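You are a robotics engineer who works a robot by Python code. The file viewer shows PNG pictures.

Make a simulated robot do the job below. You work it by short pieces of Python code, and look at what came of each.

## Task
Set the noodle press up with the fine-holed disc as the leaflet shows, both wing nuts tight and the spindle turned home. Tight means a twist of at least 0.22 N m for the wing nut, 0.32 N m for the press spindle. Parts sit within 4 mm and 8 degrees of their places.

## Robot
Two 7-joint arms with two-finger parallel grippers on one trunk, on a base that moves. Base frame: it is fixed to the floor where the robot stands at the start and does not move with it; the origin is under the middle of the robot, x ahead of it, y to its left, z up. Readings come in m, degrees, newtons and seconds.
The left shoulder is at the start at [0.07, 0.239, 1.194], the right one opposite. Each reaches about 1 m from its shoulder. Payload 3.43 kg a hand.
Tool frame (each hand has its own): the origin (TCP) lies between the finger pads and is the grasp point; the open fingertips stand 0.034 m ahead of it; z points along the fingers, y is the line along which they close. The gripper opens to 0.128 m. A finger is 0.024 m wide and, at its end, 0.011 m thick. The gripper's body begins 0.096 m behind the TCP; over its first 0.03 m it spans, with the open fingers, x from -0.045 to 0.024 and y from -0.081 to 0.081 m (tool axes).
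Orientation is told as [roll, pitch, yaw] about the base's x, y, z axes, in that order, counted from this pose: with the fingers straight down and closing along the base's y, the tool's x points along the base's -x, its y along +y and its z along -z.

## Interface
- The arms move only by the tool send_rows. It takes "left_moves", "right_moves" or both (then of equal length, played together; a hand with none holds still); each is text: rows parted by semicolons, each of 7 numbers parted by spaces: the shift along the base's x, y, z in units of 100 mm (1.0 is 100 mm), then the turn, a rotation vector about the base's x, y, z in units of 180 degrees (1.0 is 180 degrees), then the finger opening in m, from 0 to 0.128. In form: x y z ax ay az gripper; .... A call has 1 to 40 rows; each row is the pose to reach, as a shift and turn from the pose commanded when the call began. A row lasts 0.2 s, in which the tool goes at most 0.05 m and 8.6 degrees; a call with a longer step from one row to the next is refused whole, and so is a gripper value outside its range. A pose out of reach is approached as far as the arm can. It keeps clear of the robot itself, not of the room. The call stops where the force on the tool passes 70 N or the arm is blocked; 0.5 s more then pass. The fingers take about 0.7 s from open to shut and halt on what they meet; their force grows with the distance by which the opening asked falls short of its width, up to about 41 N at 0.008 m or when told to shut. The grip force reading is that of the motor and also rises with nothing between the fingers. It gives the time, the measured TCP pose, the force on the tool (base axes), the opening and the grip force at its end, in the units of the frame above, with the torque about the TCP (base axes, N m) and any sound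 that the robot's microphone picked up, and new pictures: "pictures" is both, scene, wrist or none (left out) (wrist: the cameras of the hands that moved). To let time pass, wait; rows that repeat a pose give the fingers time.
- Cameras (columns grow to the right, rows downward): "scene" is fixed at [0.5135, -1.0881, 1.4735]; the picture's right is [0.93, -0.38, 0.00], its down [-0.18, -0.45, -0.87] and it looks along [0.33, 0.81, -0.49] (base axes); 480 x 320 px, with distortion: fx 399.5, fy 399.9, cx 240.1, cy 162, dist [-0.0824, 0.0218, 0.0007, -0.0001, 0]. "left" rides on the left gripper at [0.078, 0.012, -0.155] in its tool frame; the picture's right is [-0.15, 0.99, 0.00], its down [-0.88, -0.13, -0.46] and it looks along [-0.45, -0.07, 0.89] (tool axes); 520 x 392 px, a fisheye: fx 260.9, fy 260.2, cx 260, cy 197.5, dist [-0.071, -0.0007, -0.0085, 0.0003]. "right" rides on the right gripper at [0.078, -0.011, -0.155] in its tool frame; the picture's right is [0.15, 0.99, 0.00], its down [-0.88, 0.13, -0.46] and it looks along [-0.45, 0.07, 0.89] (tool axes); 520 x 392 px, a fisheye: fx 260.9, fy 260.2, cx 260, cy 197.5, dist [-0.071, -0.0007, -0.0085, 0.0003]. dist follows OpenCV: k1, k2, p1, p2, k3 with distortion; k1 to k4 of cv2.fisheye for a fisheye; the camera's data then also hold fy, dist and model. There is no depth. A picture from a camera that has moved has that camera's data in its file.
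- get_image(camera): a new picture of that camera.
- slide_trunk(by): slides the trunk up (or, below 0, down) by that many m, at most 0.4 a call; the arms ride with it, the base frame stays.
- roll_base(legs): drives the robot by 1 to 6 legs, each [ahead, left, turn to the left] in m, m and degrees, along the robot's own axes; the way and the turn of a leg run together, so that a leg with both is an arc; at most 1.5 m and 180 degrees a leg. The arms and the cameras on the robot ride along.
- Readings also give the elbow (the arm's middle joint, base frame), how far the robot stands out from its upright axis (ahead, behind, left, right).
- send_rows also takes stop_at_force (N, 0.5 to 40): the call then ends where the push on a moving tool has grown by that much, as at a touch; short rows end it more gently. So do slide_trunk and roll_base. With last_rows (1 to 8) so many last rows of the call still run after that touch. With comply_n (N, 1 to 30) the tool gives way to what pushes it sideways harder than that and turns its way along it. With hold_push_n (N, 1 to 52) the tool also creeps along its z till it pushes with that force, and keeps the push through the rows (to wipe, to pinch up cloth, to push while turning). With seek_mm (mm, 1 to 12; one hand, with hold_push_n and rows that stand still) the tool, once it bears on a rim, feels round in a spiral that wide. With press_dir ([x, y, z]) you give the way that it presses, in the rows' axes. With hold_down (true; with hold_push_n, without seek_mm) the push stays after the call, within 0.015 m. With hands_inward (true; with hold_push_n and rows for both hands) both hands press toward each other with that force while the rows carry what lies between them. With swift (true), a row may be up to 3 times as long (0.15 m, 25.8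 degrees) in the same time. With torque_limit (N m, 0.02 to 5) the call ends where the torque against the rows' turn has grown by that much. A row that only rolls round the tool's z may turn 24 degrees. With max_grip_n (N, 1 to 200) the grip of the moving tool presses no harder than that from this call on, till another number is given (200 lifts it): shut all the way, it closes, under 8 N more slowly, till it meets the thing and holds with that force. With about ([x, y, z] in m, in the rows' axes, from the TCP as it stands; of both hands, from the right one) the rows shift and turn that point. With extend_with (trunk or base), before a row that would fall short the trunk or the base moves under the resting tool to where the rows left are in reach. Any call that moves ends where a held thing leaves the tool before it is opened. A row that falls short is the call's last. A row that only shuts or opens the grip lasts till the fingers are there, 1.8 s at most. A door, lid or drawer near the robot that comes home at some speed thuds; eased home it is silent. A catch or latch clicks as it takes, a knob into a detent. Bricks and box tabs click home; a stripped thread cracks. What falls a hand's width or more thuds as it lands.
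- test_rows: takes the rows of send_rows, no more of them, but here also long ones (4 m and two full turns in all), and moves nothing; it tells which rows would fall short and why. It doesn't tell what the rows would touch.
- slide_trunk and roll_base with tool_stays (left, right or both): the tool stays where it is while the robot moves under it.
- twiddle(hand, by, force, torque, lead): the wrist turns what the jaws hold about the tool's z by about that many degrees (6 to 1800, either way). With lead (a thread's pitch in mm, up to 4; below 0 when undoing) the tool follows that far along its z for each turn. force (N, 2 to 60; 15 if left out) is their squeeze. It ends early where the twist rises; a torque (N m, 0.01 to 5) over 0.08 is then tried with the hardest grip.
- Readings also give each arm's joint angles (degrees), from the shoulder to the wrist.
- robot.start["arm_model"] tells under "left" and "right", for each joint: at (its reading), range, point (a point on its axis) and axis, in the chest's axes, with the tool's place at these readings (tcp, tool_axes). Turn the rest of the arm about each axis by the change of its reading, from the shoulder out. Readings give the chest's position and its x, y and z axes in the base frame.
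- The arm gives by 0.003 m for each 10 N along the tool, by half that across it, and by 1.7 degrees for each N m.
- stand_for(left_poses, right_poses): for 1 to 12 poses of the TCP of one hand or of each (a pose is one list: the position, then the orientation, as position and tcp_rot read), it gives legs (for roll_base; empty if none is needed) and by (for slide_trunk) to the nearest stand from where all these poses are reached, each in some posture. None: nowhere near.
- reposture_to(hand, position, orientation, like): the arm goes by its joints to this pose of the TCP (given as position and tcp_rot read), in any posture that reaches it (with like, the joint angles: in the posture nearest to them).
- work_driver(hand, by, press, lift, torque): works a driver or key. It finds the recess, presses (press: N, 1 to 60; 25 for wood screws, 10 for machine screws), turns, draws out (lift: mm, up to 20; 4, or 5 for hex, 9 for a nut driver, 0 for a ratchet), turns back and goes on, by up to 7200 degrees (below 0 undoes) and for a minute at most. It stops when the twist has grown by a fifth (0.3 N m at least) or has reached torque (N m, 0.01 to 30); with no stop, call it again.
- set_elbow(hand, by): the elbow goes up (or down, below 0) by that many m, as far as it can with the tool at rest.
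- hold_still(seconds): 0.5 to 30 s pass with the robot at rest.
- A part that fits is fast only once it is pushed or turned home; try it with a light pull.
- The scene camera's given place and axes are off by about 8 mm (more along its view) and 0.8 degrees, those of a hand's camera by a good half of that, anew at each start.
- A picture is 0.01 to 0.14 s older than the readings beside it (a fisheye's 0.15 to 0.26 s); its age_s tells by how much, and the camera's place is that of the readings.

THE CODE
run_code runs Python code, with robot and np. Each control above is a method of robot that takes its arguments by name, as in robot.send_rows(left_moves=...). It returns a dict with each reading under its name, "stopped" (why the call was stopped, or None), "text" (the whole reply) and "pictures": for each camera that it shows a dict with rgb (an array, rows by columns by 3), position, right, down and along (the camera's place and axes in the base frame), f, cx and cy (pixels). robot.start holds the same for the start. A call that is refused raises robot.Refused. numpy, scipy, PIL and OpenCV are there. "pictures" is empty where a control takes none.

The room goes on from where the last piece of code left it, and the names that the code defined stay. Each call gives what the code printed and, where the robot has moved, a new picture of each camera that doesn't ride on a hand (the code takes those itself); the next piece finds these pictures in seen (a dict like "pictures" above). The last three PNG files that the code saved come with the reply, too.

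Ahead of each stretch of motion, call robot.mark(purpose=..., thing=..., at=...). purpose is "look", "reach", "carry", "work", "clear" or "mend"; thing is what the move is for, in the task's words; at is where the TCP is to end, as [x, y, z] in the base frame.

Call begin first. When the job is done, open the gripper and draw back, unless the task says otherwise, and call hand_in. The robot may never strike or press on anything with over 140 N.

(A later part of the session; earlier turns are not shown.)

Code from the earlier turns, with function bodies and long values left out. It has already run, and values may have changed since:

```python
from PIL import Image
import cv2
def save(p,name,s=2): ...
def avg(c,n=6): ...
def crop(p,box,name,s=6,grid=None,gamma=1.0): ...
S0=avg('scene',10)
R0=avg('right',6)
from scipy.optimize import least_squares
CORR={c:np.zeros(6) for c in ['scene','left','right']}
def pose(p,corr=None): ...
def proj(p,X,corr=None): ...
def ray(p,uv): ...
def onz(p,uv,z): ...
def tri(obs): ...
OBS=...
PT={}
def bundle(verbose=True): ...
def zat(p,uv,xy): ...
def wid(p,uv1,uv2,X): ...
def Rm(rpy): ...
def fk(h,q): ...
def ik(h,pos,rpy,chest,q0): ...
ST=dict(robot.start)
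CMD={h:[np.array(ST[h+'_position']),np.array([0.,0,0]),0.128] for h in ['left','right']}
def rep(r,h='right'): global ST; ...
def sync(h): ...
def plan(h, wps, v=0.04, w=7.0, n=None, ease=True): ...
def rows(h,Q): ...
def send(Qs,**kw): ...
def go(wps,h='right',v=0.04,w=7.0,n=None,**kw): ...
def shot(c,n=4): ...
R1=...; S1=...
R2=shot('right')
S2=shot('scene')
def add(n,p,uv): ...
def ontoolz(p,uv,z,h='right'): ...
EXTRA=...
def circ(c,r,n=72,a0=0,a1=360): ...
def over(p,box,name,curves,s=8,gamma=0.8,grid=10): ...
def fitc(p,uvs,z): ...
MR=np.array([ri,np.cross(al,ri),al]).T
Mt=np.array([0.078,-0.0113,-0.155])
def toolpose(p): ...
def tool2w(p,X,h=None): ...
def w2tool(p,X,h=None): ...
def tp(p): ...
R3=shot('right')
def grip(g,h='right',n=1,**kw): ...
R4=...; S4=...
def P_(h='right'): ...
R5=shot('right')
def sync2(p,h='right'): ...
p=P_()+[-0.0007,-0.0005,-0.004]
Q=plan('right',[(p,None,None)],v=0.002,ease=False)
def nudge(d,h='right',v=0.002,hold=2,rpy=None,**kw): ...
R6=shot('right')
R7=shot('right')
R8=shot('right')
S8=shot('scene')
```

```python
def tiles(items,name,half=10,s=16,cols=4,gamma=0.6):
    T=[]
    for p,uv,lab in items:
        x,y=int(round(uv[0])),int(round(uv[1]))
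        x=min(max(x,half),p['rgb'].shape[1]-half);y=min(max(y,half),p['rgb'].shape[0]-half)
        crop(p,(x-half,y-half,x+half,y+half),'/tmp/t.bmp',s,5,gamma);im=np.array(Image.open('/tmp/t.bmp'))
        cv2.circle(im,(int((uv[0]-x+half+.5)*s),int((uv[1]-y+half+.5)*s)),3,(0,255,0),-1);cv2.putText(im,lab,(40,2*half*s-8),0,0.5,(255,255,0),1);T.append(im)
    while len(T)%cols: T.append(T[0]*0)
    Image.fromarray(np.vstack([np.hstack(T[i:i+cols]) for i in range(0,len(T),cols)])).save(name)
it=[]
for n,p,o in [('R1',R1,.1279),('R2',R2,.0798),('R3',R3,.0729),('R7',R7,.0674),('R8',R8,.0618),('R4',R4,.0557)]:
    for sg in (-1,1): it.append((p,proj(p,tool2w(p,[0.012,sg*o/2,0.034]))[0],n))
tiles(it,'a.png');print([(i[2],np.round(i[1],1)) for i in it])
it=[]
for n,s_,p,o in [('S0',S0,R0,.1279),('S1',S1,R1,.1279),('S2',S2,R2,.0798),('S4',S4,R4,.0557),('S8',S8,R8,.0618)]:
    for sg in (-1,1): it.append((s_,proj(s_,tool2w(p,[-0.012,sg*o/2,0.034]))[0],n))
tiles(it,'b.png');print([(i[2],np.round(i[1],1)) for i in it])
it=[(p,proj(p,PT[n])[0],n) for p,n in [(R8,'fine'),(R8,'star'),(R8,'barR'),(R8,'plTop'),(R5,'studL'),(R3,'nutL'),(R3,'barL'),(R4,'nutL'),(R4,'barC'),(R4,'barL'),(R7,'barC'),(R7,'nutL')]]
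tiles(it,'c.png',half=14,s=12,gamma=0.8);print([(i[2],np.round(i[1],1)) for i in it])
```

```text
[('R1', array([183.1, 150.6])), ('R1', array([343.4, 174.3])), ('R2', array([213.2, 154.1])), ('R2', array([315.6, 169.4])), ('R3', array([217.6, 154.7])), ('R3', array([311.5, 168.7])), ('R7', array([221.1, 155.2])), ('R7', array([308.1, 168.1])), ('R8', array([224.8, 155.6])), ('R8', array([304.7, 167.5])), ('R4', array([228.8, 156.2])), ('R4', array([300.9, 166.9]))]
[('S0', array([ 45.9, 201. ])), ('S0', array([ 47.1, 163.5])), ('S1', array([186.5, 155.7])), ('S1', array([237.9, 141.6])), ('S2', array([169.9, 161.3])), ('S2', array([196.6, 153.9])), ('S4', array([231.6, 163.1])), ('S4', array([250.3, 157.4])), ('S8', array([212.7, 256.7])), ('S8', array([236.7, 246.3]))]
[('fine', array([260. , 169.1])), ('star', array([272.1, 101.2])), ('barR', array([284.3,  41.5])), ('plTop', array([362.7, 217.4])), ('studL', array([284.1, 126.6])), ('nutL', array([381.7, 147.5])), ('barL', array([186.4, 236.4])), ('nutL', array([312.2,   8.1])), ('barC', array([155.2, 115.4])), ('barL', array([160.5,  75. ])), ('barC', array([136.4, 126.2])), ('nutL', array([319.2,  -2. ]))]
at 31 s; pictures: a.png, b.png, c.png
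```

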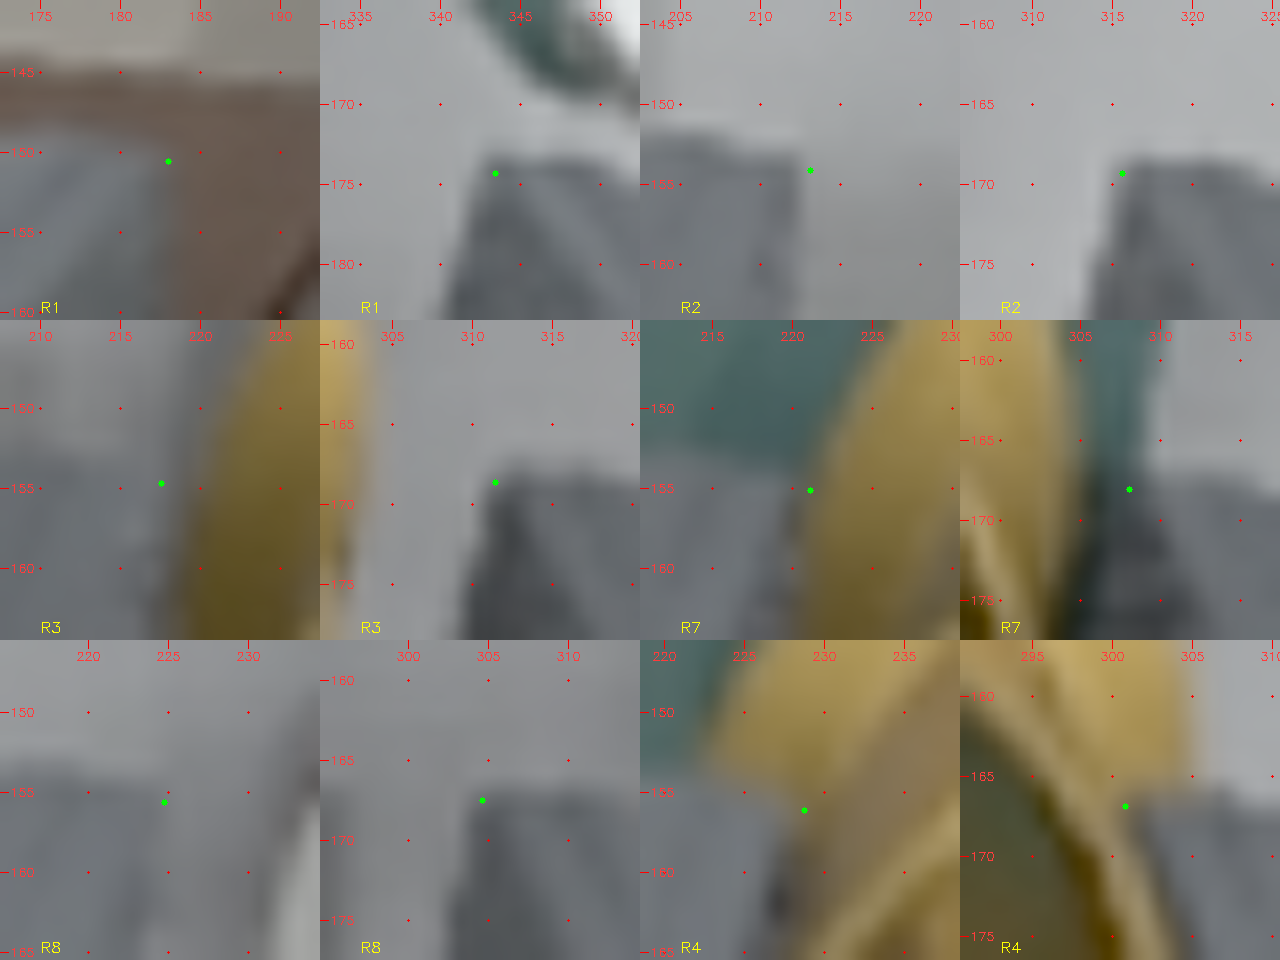

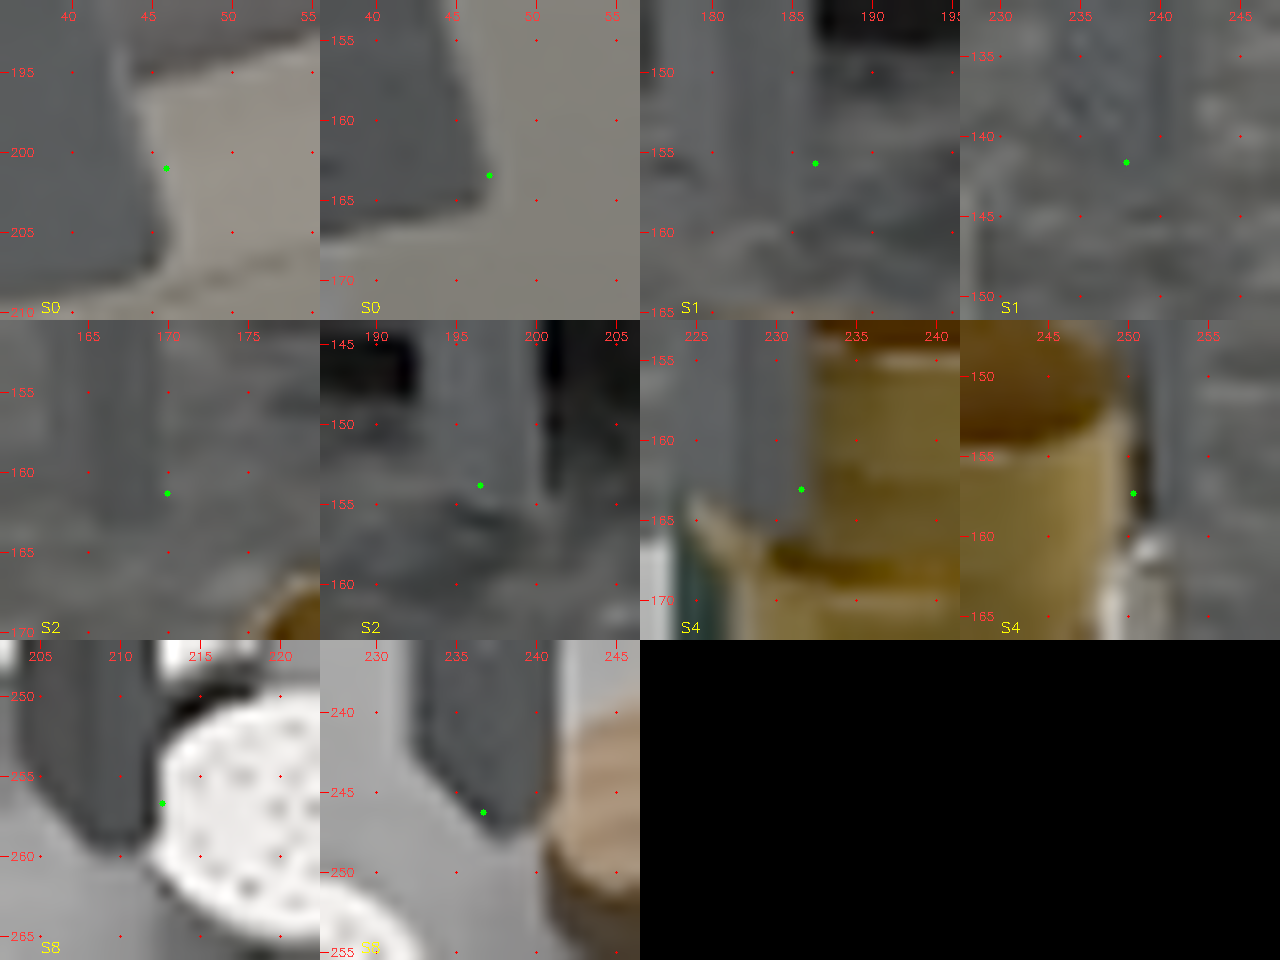

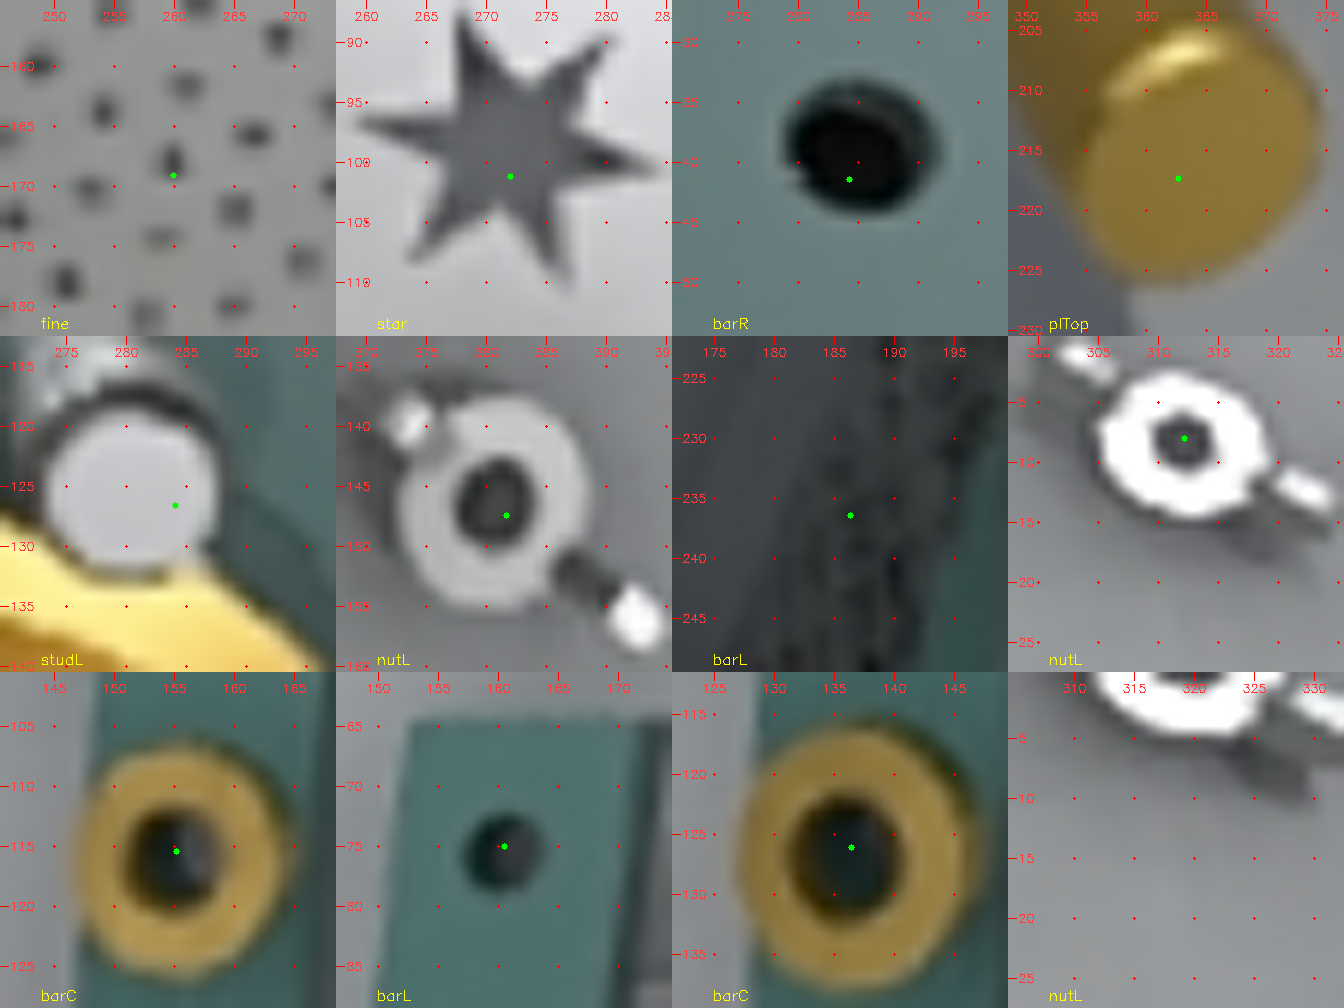

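```python
for n,p,uv in [('fine',R8,(259.9,168.0)),('star',R8,(271.5,98.7)),('barR',R8,(285.4,38.7)),('plTop',R8,(364.3,216.3)),('studL',R5,(280.3,125.6)),('nutL',R3,(380.7,146.4)),('nutL',R4,(312.1,8.5)),('barC',R4,(154.9,116.1)),('barL',R4,(160.4,75.6)),('barC',R7,(135.9,127))]: add(n,p,uv)
FT=[] # (picture, pose picture, sx, y, uv)
for p,o,a,b in [(R1,.1279,(183.3,150.2),(342.8,173.3)),(R2,.0798,(212.6,153.0),(315.1,168.4)),(R8,.0618,(224.8,154.6),(304.0,166.6)),(R4,.0557,(228.3,155.6),(300.6,166.0))]:
    FT+=[(p,p,1,-o/2,a),(p,p,1,o/2,b)]
FT+=[(R2,R2,-1,.0399,(309.7,193.7)),(R8,R8,-1,.0309,(298.6,191.8)),(S0,R0,-1,.064,(47.2,165.5)),(S2,R2,-1,-.0399,(169.7,163.4)),(S2,R2,-1,.0399,(197,155.5)),(S4,R4,-1,-.0279,(232.2,165.9)),(S8,R8,-1,-.0309,(212.5,259.3)),(S8,R8,-1,.0309,(237.7,248.4)),(S8,R8,1,.0309,(232,242.6))]
def rawpose(p):
    if '_R' not in p:
        R=np.array([p['right'],p['down'],p['along']]).T;u,_,v=np.linalg.svd(R);p['_R']=u@v
    e=p.get('e')
    if e is None: return np.array(p['position']),p['_R']
    return np.array(p['position'])+e[:3],cv2.Rodrigues(e[3:].copy())[0]@p['_R']
def pose(p,corr=None):
    c=(corr or CORR)[p['cam']];t,R=rawpose(p);return t+R@c[:3],R@cv2.Rodrigues(c[3:].copy())[0]
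def toolpose(p):
    t,R=rawpose(p);Rt=R@MR.T;return t-Rt@Mt,Rt
def bundle(verbose=True):
    names=[n for n in OBS if len(OBS[n])>1];cams=['scene','left','right']
    pics=list({id(p):p for n in names for p,_ in OBS[n] if p['cam']!='scene'}.values())
    k=18+3*len(names)
    x0=np.r_[np.concatenate([CORR[c] for c in cams]),np.concatenate([PT.get(n,tri(OBS[n])) for n in names]),np.concatenate([p.get('e',np.zeros(6)) for p in pics]),0.0115]
    def f(x):
        corr={c:x[6*i:6*i+6] for i,c in enumerate(cams)}
        r=[corr['scene'][:3]/[.006,.006,.01],corr['scene'][3:]/np.radians(.6),[(x[-1]-0.0118)/0.0005]]
        for c in cams[1:]: r+=[corr[c][:3]/.003,corr[c][3:]/np.radians(.35)]
        for i,p in enumerate(pics): p['e']=x[k+6*i:k+6*i+6];r+=[p['e'][:3]/0.0008,p['e'][3:]/np.radians(0.08)]
        X={n:x[18+3*i:21+3*i] for i,n in enumerate(names)}
        for n in names:
            for p,uv in OBS[n]: r.append((proj(p,X[n],corr)[0]-uv)/0.3)
        for p,q,sx,y,uv in FT: r.append((proj(p,tool2w(q,[sx*x[-1],y,0.034]),corr)[0]-uv)/0.5)
        for g in EXTRA: r.append(g(corr,X))
        return np.concatenate(r)
    s=least_squares(f,x0,x_scale=0.01,loss='soft_l1',f_scale=2.,max_nfev=15);f(s.x)
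    sd=np.sqrt(np.diag(np.linalg.inv(s.jac.T@s.jac)))
    for i,c in enumerate(cams): CORR[c]=s.x[6*i:6*i+6]; print(c,CORR[c][:3]*1000,np.degrees(CORR[c][3:]))
    for i,n in enumerate(names):
        PT[n]=s.x[18+3*i:21+3*i]
        if verbose: print(n,PT[n],np.round(sd[18+3*i:21+3*i]*1000,1),[round(float(np.linalg.norm(proj(p,PT[n])[0]-uv)),1) for p,uv in OBS[n]])
    print('hw',s.x[-1],[np.round(proj(p,tool2w(q,[sx*s.x[-1],y,0.034]))[0]-uv,1).tolist() for p,q,sx,y,uv in FT])
    for p in pics: print(np.round(p['e'][:3]*1000,1),np.round(np.degrees(p['e'][3:]),2))
bundle()
print('disc in tool',w2tool(R8,PT['fine']),tp(R8),CMD['right'])
print(fitc(R8,[(231.2,167),(288.7,167),(260,194.6),(240,186.8),(280,186.8)],PT['fine'][2]))
over(R8,(220,125,300,205),'a.png',[circ(PT['fine'],0.0245),circ(PT['fine']-[0,0,.003],0.0245)],12)
```

```text
scene [ 1.9022 -8.7748  5.1181] [ 0.2666  0.5871 -0.4725]
left [-0.0568  1.2776 -1.6221] [-0.4457  0.1043  0.4675]
right [-3.6276  2.0098  1.6321] [-0.156   0.3871 -0.2647]
trayNL [ 0.6314 -0.0851  0.8493] [0.9 0.9 0.9] [0.3, 0.2]
trayNR [ 0.72   -0.5449  0.8493] [0.7 0.8 0.9] [0.1, 0.0, 0.2, 0.2]
barL [ 0.7061 -0.2348  0.8747] [0.5 0.5 0.8] [0.3, 0.0, 0.0, 0.1, 0.0, 0.2]
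barR [ 0.7267 -0.3399  0.8746] [0.5 0.5 0.8] [0.2, 0.2, 0.3, 0.2, 0.3]
barC [ 0.7165 -0.2875  0.8807] [0.5 0.5 0.8] [0.2, 0.2, 0.2, 0.1, 0.1, 0.2, 0.1]
star [ 0.7349 -0.3901  0.8688] [0.5 0.6 0.9] [0.1, 0.4, 0.2, 0.2, 0.2]
fine [ 0.7464 -0.4483  0.8686] [0.6 0.7 0.9] [0.3, 0.1, 0.4, 0.1]
studL [ 0.8444 -0.219   1.0263] [0.5 0.5 0.8] [0.4, 0.1, 0.4, 0.1, 0.0]
plTop [ 0.8207 -0.4359  0.926 ] [0.6 0.6 0.9] [0.2, 0.2, 0.1, 0.0]
nutL [ 0.8553 -0.0837  0.8612] [0.7 0.6 1.1] [0.1, 0.5, 0.4, 0.1, 0.2, 0.2]
barrelTop [ 0.751  -0.1376  0.9202] [0.6 0.6 1.1] [0.3, 0.1, 0.1]
plateNL [ 0.7836 -0.2098  0.8585] [0.6 0.6 1.2] [0.3, 0.1, 0.2]
studR [ 0.8645 -0.3244  1.0261] [0.5 0.6 0.8] [0.2, 0.4, 0.1]
trayFL [ 0.9039 -0.0336  0.8492] [1.  0.8 0.9] [0.2, 0.1, 0.4]
trayFR [ 0.9924 -0.4915  0.8493] [1.1 1.  0.9] [0.2, 0.3]
spTop [ 0.91   -0.4219  0.9345] [1.1 0.9 1.3] [0.5, 1.3]
hw 0.011302239102423046 [[0.2, -0.2], [-0.2, -0.1], [0.8, 0.4], [-0.1, -0.1], [0.1, 0.3], [0.1, -0.1], [0.6, -0.2], [-0.3, -0.1], [-1.1, -0.0], [-0.6, 0.3], [-0.2, -0.1], [0.4, -0.6], [-0.3, -0.2], [-0.8, -1.2], [0.6, -0.4], [-0.5, -0.0], [-0.3, 0.1]]
[ 0.  -0.   0.1] [ 0.01 -0.02 -0.02]
[0.3 0.5 0.1] [ 0.06 -0.03  0.01]
[-0.8  0.8  0.1] [-0.01  0.01  0.08]
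[ 0.1 -0.9 -0.5] [-0.03  0.01 -0.01]
[-0.8  0.1 -0.1] [ 0.08  0.06 -0.02]
[ 0.2 -0.6 -0.5] [-0.01 -0.01  0.02]
[-0.6  0.6  0.1] [ 0.02  0.03 -0.02]
[0.4 0.3 0. ] [ 0.01 -0.01  0.  ]
[ 1.  -1.   0.6] [-0.04 -0.05 -0.02]
disc in tool [-0.0015 -0.0019  0.0503] (array([ 0.7478, -0.4466,  0.919 ]), array([  0.2142,   0.1287, -78.7357])) [array([ 0.7468, -0.4493,  0.925 ]), array([  0.,   0., -79.]), np.float64(0.062)]
(array([ 0.7467, -0.449 ,  0.8686]), np.float64(0.02421307799244058))
at 31 s; pictures: a.png
```

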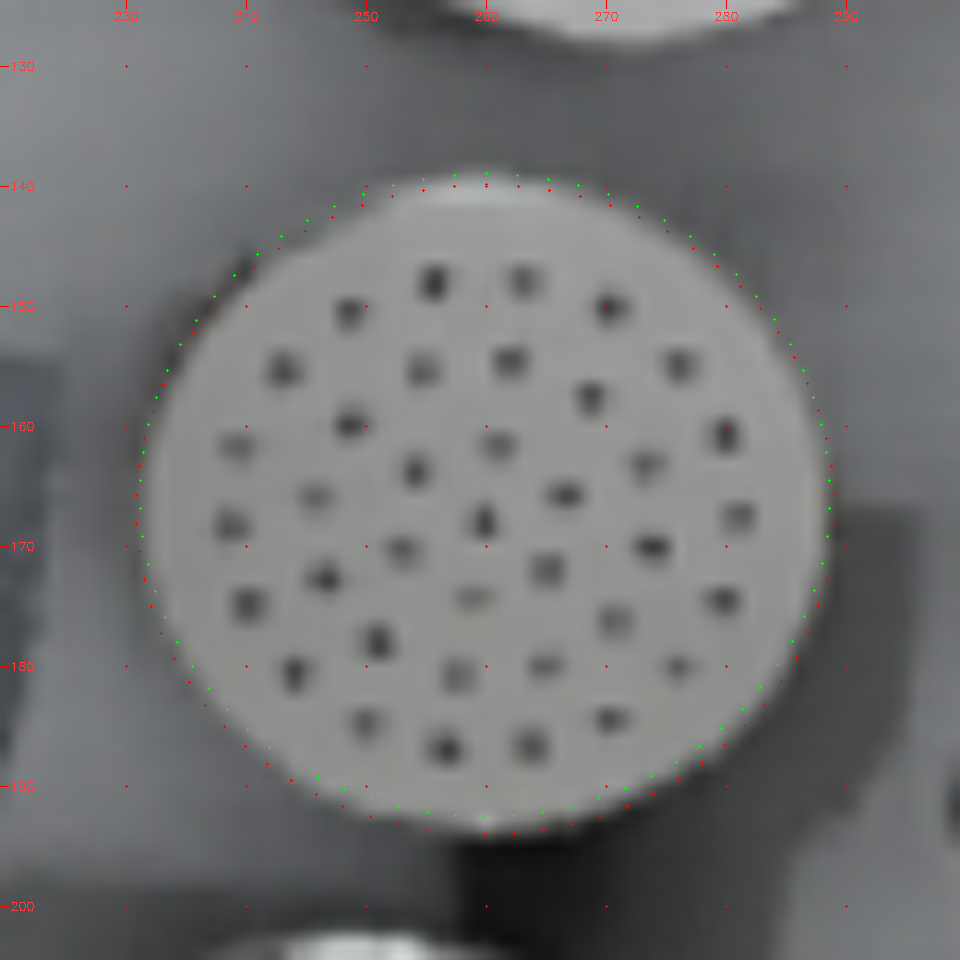

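```python
CMD['right'][0]=tp(R8)[0]
r=go([([0.7464,-0.4484,0.897],None,0.058)],v=0.01)
R9=shot('right');S9=shot('scene');print(tp(R9))
over(R9,(200,120,330,230),'a.png',[circ(PT['fine'],0.0242),[PT['fine']],tool2w(R9,[0,0,0.0285])],9)
over(S9,(195,225,265,285),'b.png',[circ(PT['fine'],0.024),tool2w(R9,[[a*0.0115,b*0.029,0.034] for a in(-1,1) for b in (-1,1)])],14)
```

```text
t 32.5 stop: None
right position=[0.7444, -0.4493, 0.8998] tcp_rot=[0.0, 0.3, -78.7] wrist_force=[-0.1, -0.1, 0.0] moment=[0.02, -0.01, -0.02] opening=0.0587 grasp_force=0.0 joint angles=[91.9, 64.7, -101.4, 112.1, -93.0, 80.4, -53.9]
   right joints allow a turn about the tool's z of : [220.0, -110.0]
(array([ 0.7432, -0.4511,  0.9014]), array([  0.0953,   0.1761, -78.8449]))
at 33 s; pictures: scene, a.png, b.png
```

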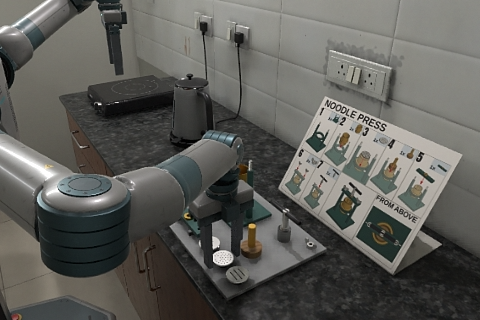

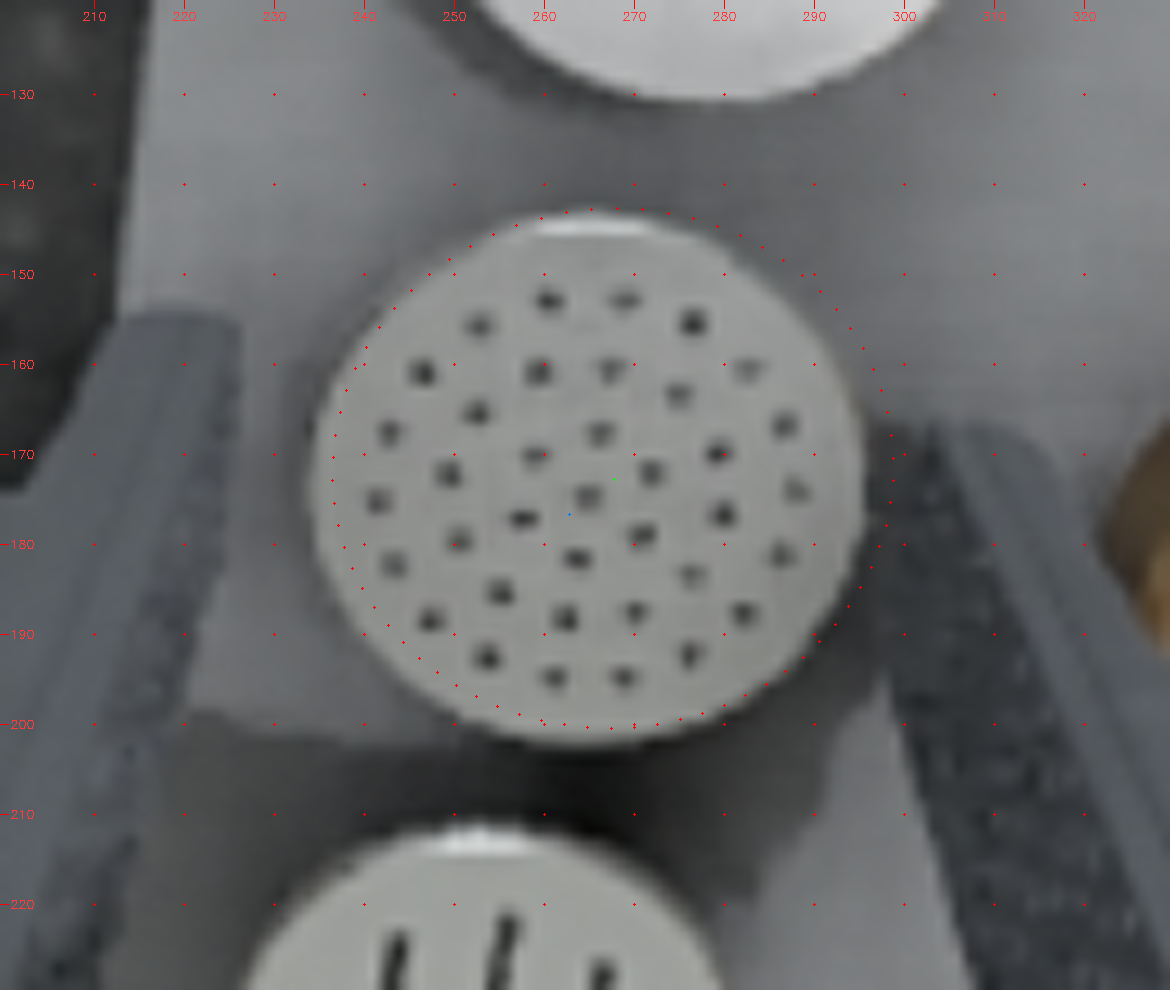

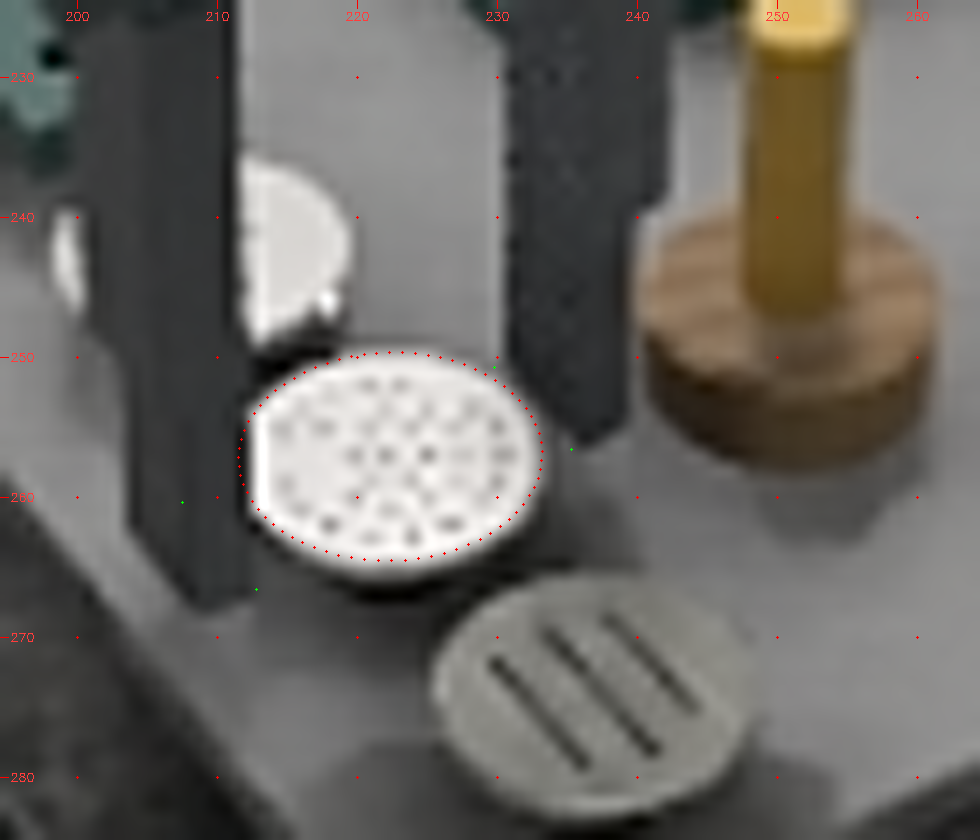

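```python
def match(p,ref,X,rad=0.015,srch=0.008,res=0.0004):
    # locate horizontal patch round X (as seen in ref at its observed pixel) in picture p
    def patch(q,r,c):
        g=np.arange(-int(r/res),int(r/res)+1)*res;xx,yy=np.meshgrid(g,g)
        uv=proj(q,np.c_[xx.ravel()+c[0],yy.ravel()+c[1],np.full(xx.size,c[2])]).astype(np.float32)
        return cv2.remap(q['rgb'].astype(np.float32),uv[:,0].reshape(xx.shape),uv[:,1].reshape(xx.shape),cv2.INTER_CUBIC)
    q,uv=ref;T=patch(q,rad,onz(q,uv,X[2]));I=patch(p,rad+srch,X)
    M=cv2.matchTemplate(I,T,cv2.TM_CCOEFF_NORMED);j,i=np.unravel_index(M.argmax(),M.shape);c=(M.shape[0]-1)/2
    di=dj=0
    if 0<i<M.shape[1]-1 and 0<j<M.shape[0]-1:
        di=.5*(M[j,i-1]-M[j,i+1])/(M[j,i-1]-2*M[j,i]+M[j,i+1]);dj=.5*(M[j-1,i]-M[j+1,i])/(M[j-1,i]-2*M[j,i]+M[j+1,i])
    return proj(p,X+[(i+di-c)*res,(j+dj-c)*res,0])[0],M.max()
def localize(p,obs):
    def f(e):
        p['e']=e;return np.concatenate([e[:3]/0.001,e[3:]/np.radians(0.08)]+[(proj(p,X)[0]-uv)/0.3 for X,uv in obs])
    s=least_squares(f,np.zeros(6),x_scale=0.001,loss='soft_l1',f_scale=2.);p['e']=s.x
    print('e',np.round(s.x[:3]*1000,1),np.round(np.degrees(s.x[3:]),2),'res',np.round(s.fun[6:]*.3,1),tp(p))
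def refof(n,q): return [o for o in OBS[n] if o[0] is q][0]
ob=[]
for n,rad in [('fine',.02),('star',.018),('barR',.01),('plTop',.009)]:
    uv,sc=match(R9,refof(n,R8),PT[n],rad);print(n,uv,sc);ob.append((PT[n],uv))
localize(R9,ob);print(w2tool(R9,PT['fine']))
```

```text
fine [264.8528 174.6311] 0.9231752
star [278.0433  99.0801] 0.9874222
barR [293.3855  33.6549] 0.99420977
plTop [378.8489 228.3098] 0.89859164
e [ 1.4  1.7 -0.8] [ 0.04 -0.03  0.03] res [ 0.2 -0.1  0.3  0.  -0.3 -0.  -0.1  0. ] (array([ 0.7448, -0.4493,  0.9005]), array([  0.1328,   0.2104, -78.8182]))
[0.0006 0.0017 0.0319]
at 33 s; pictures: none, as the robot has not moved
```

```python
r=nudge([0.0012,0.0008,-0.0035],v=0.004,hold=1)
r=grip(0.0,max_grip_n=15)
R10=shot('right');S10=shot('scene')
ob=[]
for n,rad in [('star',.018),('barR',.01),('plTop',.009)]:
    uv,sc=match(R10,refof(n,R8),PT[n],rad);print(n,uv,sc);ob.append((PT[n],uv))
localize(R10,ob);uv,sc=match(R10,refof('fine',R8),PT['fine'],.016);print(uv,sc,w2tool(R10,onz(R10,uv,PT['fine'][2])))
over(R10,(200,120,330,230),'a.png',[circ(PT['fine'],0.0242),[PT['fine']],tool2w(R10,[0,0,0.0285])],9)
over(S10,(195,225,265,285),'b.png',[circ(PT['fine'],0.024)],14)
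```

```text
t 33.3 stop: None
right position=[0.7455, -0.449, 0.898] tcp_rot=[0.0, 0.3, -78.6] wrist_force=[0.4, 0.1, -0.4] moment=[0.0, 0.0, 0.02] opening=0.0587 grasp_force=0.0 joint angles=[91.6, 64.5, -101.5, 111.8, -93.2, 80.1, -53.9]
   right joints allow a turn about the tool's z of : [220.0, -110.0]
t 34.9 stop: None
right position=[0.7458, -0.4486, 0.8977] tcp_rot=[0.1, 0.2, -78.6] wrist_force=[-0.2, 0.3, 1.0] moment=[-0.01, 0.01, -0.07] opening=0.0487 grasp_force=12.2 joint angles=[91.5, 64.5, -101.4, 111.8, -93.3, 80.1, -53.9]
   left_mean force : [0.06, 0.03, 0.29]
   right_mean force : [0.03, 0.02, 0.07]
   right joints allow a turn about the tool's z of : [220.0, -110.0]
star [276.1515  99.9655] 0.98337644
barR [291.8568  32.8915] 0.9909276
plTop [378.8644 232.24  ] 0.8959054
e [-0.3  2.1 -0.3] [0.03 0.   0.01] res [ 0.3 -0.1 -0.2 -0.1 -0.1  0. ] (array([ 0.7462, -0.4486,  0.8964]), array([  0.2743,   0.2024, -78.7521]))
[262.9021 177.072 ] 0.87447035 [-0.0001  0.0001  0.0278]
at 35 s; pictures: scene, a.png, b.png
```

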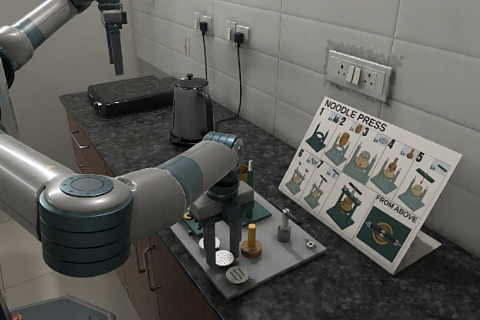

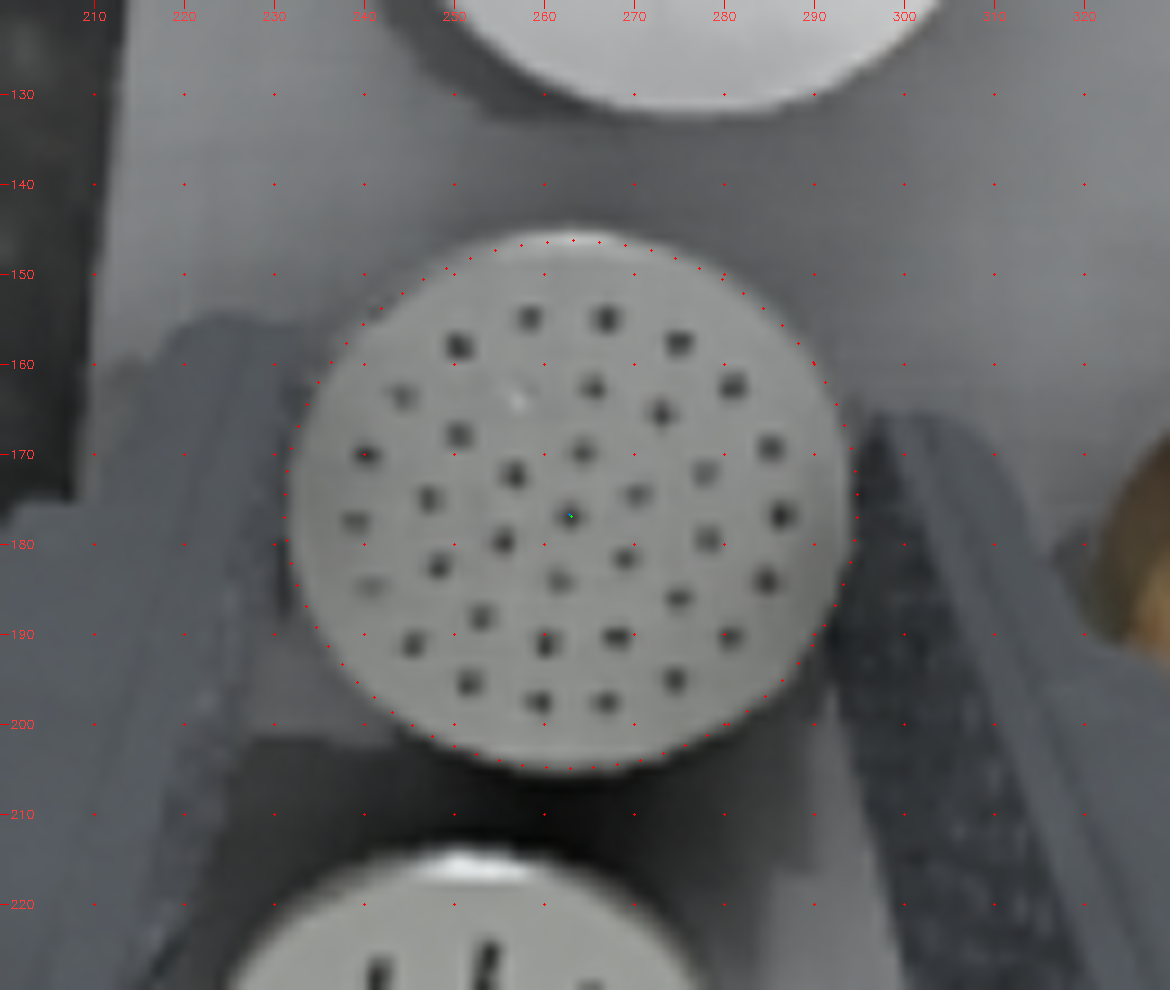

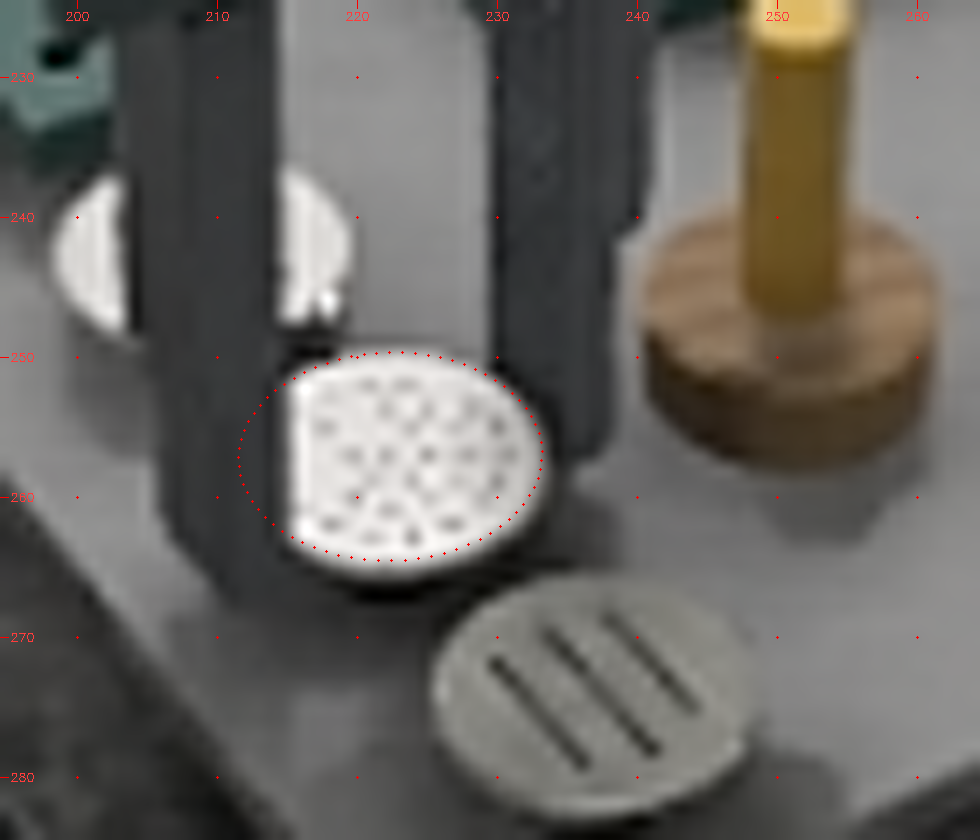

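```python
CMD['right'][0]=np.array([0.7465,-0.4486,0.897])
C=(PT['studL']+PT['studR'])/2
robot.mark(purpose='carry',thing='fine-holed disc into the barrel',at=[C[0],C[1],1.011])
r=go([([0.7465,-0.447,0.95],None,None),([0.765,-0.34,1.045],None,None),([0.805,-0.282,1.05],None,None),([C[0],C[1],1.04],None,None),([C[0],C[1],1.024],None,None)],v=0.028)
R11=shot('right');S11=shot('scene');print(tp(R11))
def loc(p,items):
    ob=[]
    for n,q,rad in items:
        uv,sc=match(p,refof(n,q),PT[n],rad);print(n,uv,round(float(sc),2))
        if sc>0.7: ob.append((PT[n],uv))
    localize(p,ob)
loc(R11,[('studL',R4,.005),('barC',R4,.014),('barL',R4,.009),('barR',R1,.009)])
BT=np.array([C[0],C[1],0.976])
over(R11,(200,90,330,270),'a.png',[circ(BT,0.028),[PT['studL'],PT['studR']],tool2w(R11,[0,0,0.028])],7)
over(S11,(200,125,280,225),'b.png',[circ(BT,0.028)],10)
```

```text
t 39.1 stop: None
right position=[0.8518, -0.2731, 1.0221] tcp_rot=[0.1, 0.2, -78.6] wrist_force=[-0.3, 0.0, -0.2] moment=[0.0, 0.02, 0.02] opening=0.0487 grasp_force=11.7 joint angles=[101.0, 37.7, -96.4, 94.6, -81.6, 89.3, -45.0]
   right joints allow a turn about the tool's z of : [220.0, -120.0]
(array([ 0.8527, -0.2733,  1.0218]), array([  0.2382,   0.0696, -78.7392]))
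studL [283.2572 113.8645] 0.9
barC [151.7599 118.4471] 0.95
barL [157.447   75.9555] 0.99
barR [151.6689 157.5843] 0.97
e [-0.3  0.1 -0.2] [0.03 0.01 0.01] res [-0.   0.  -0.1  0.1 -0.2 -0.1  0.3 -0.1] (array([ 0.8524, -0.2731,  1.0215]), array([  0.2375,   0.1051, -78.7341]))
at 39 s; pictures: scene, a.png, b.png
```

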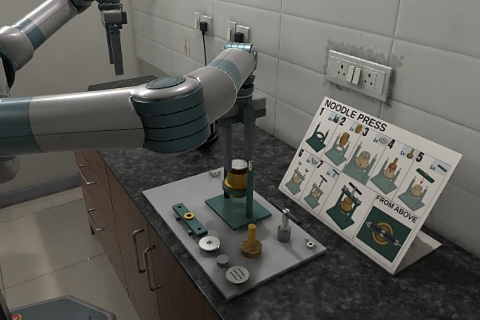

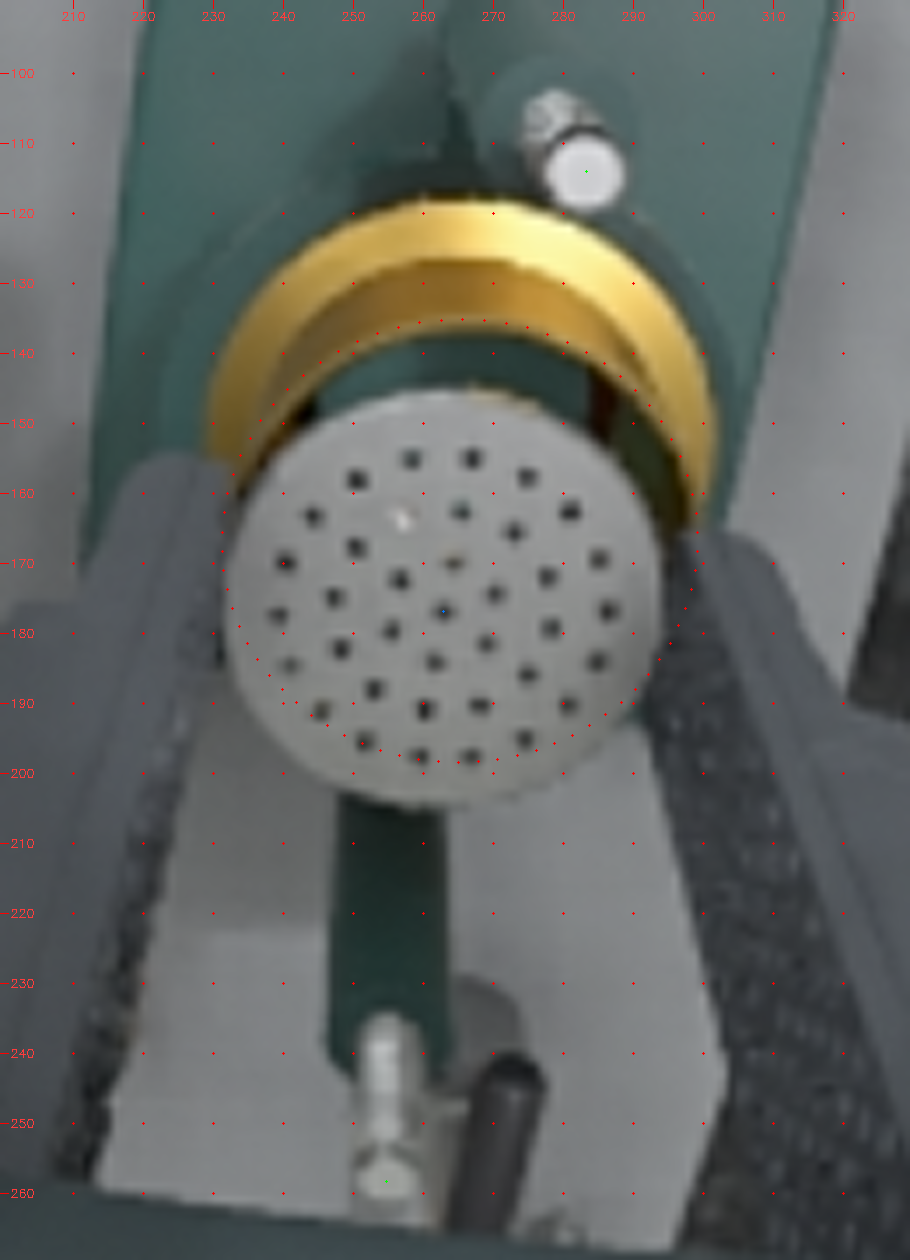

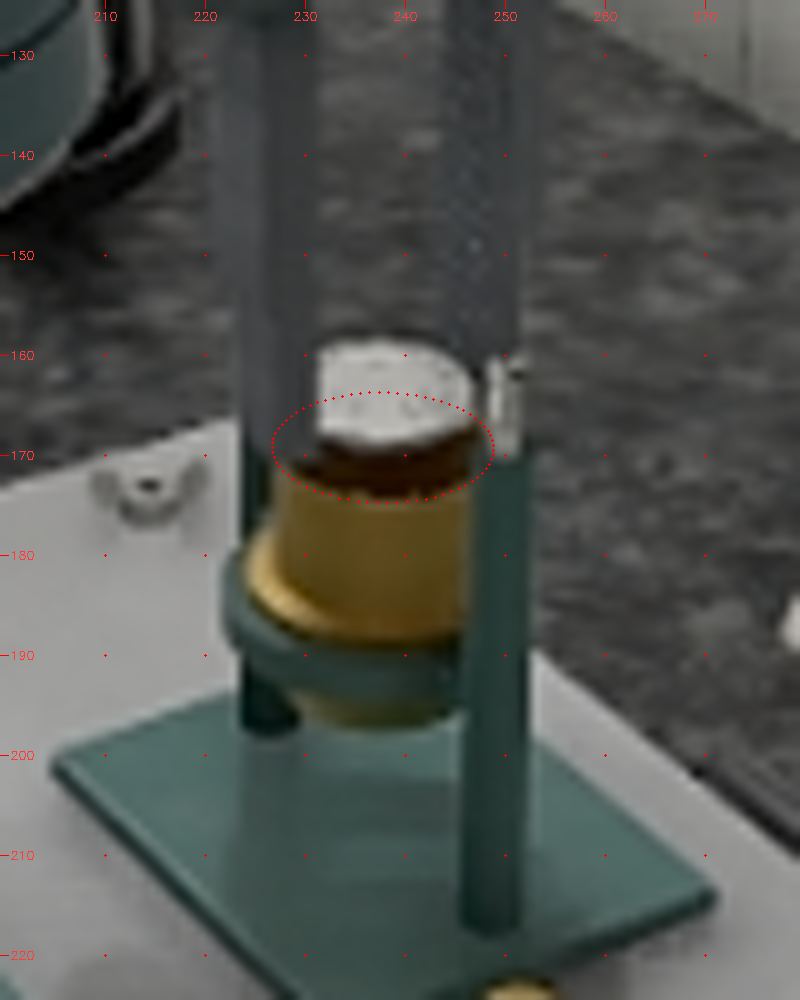

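```python
D=tool2w(R11,[0,0,0.029])[0];d=BT-D;print(d)
r=nudge([d[0],d[1],-0.0112],v=0.004,hold=1,stop_at_force=3)
R12=shot('right')
STD=[('studL',R4,.005),('barC',R4,.014),('barL',R4,.009),('barR',R1,.009)]
loc(R12,STD);print('off',BT-tool2w(R12,[0,0,0.034])[0])
over(R12,(200,90,330,230),'a.png',[circ(BT,0.028),[PT['studL'],PT['studR']],tool2w(R12,[0,0,0.028])],8)
```

```text
[ 0.002   0.0013 -0.0165]
t 40.1 stop: None
right position=[0.8552, -0.2707, 1.0122] tcp_rot=[0.1, 0.1, -78.6] wrist_force=[0.9, 0.5, -0.7] moment=[-0.02, -0.03, 0.0] opening=0.0487 grasp_force=11.7 joint angles=[100.1, 37.3, -96.7, 94.3, -82.3, 88.6, -45.0]
   right joints allow a turn about the tool's z of : [220.0, -120.0]
studL [280.3503 116.2844] 0.72
barC [147.6544 120.3147] 0.95
barL [153.1165  76.8167] 0.99
barR [147.8538 160.1304] 0.97
e [ 0.  -1.2 -0. ] [ 0.08  0.01 -0.05] res [-0.   0.3 -0.2 -0.1 -0.1 -0.2  0.3 -0.3] (array([ 0.8545, -0.272 ,  1.0132]), array([  0.2261,   0.0783, -78.7688]))
off [-0.0001  0.0002 -0.0032]
at 40 s; pictures: scene, a.png
```

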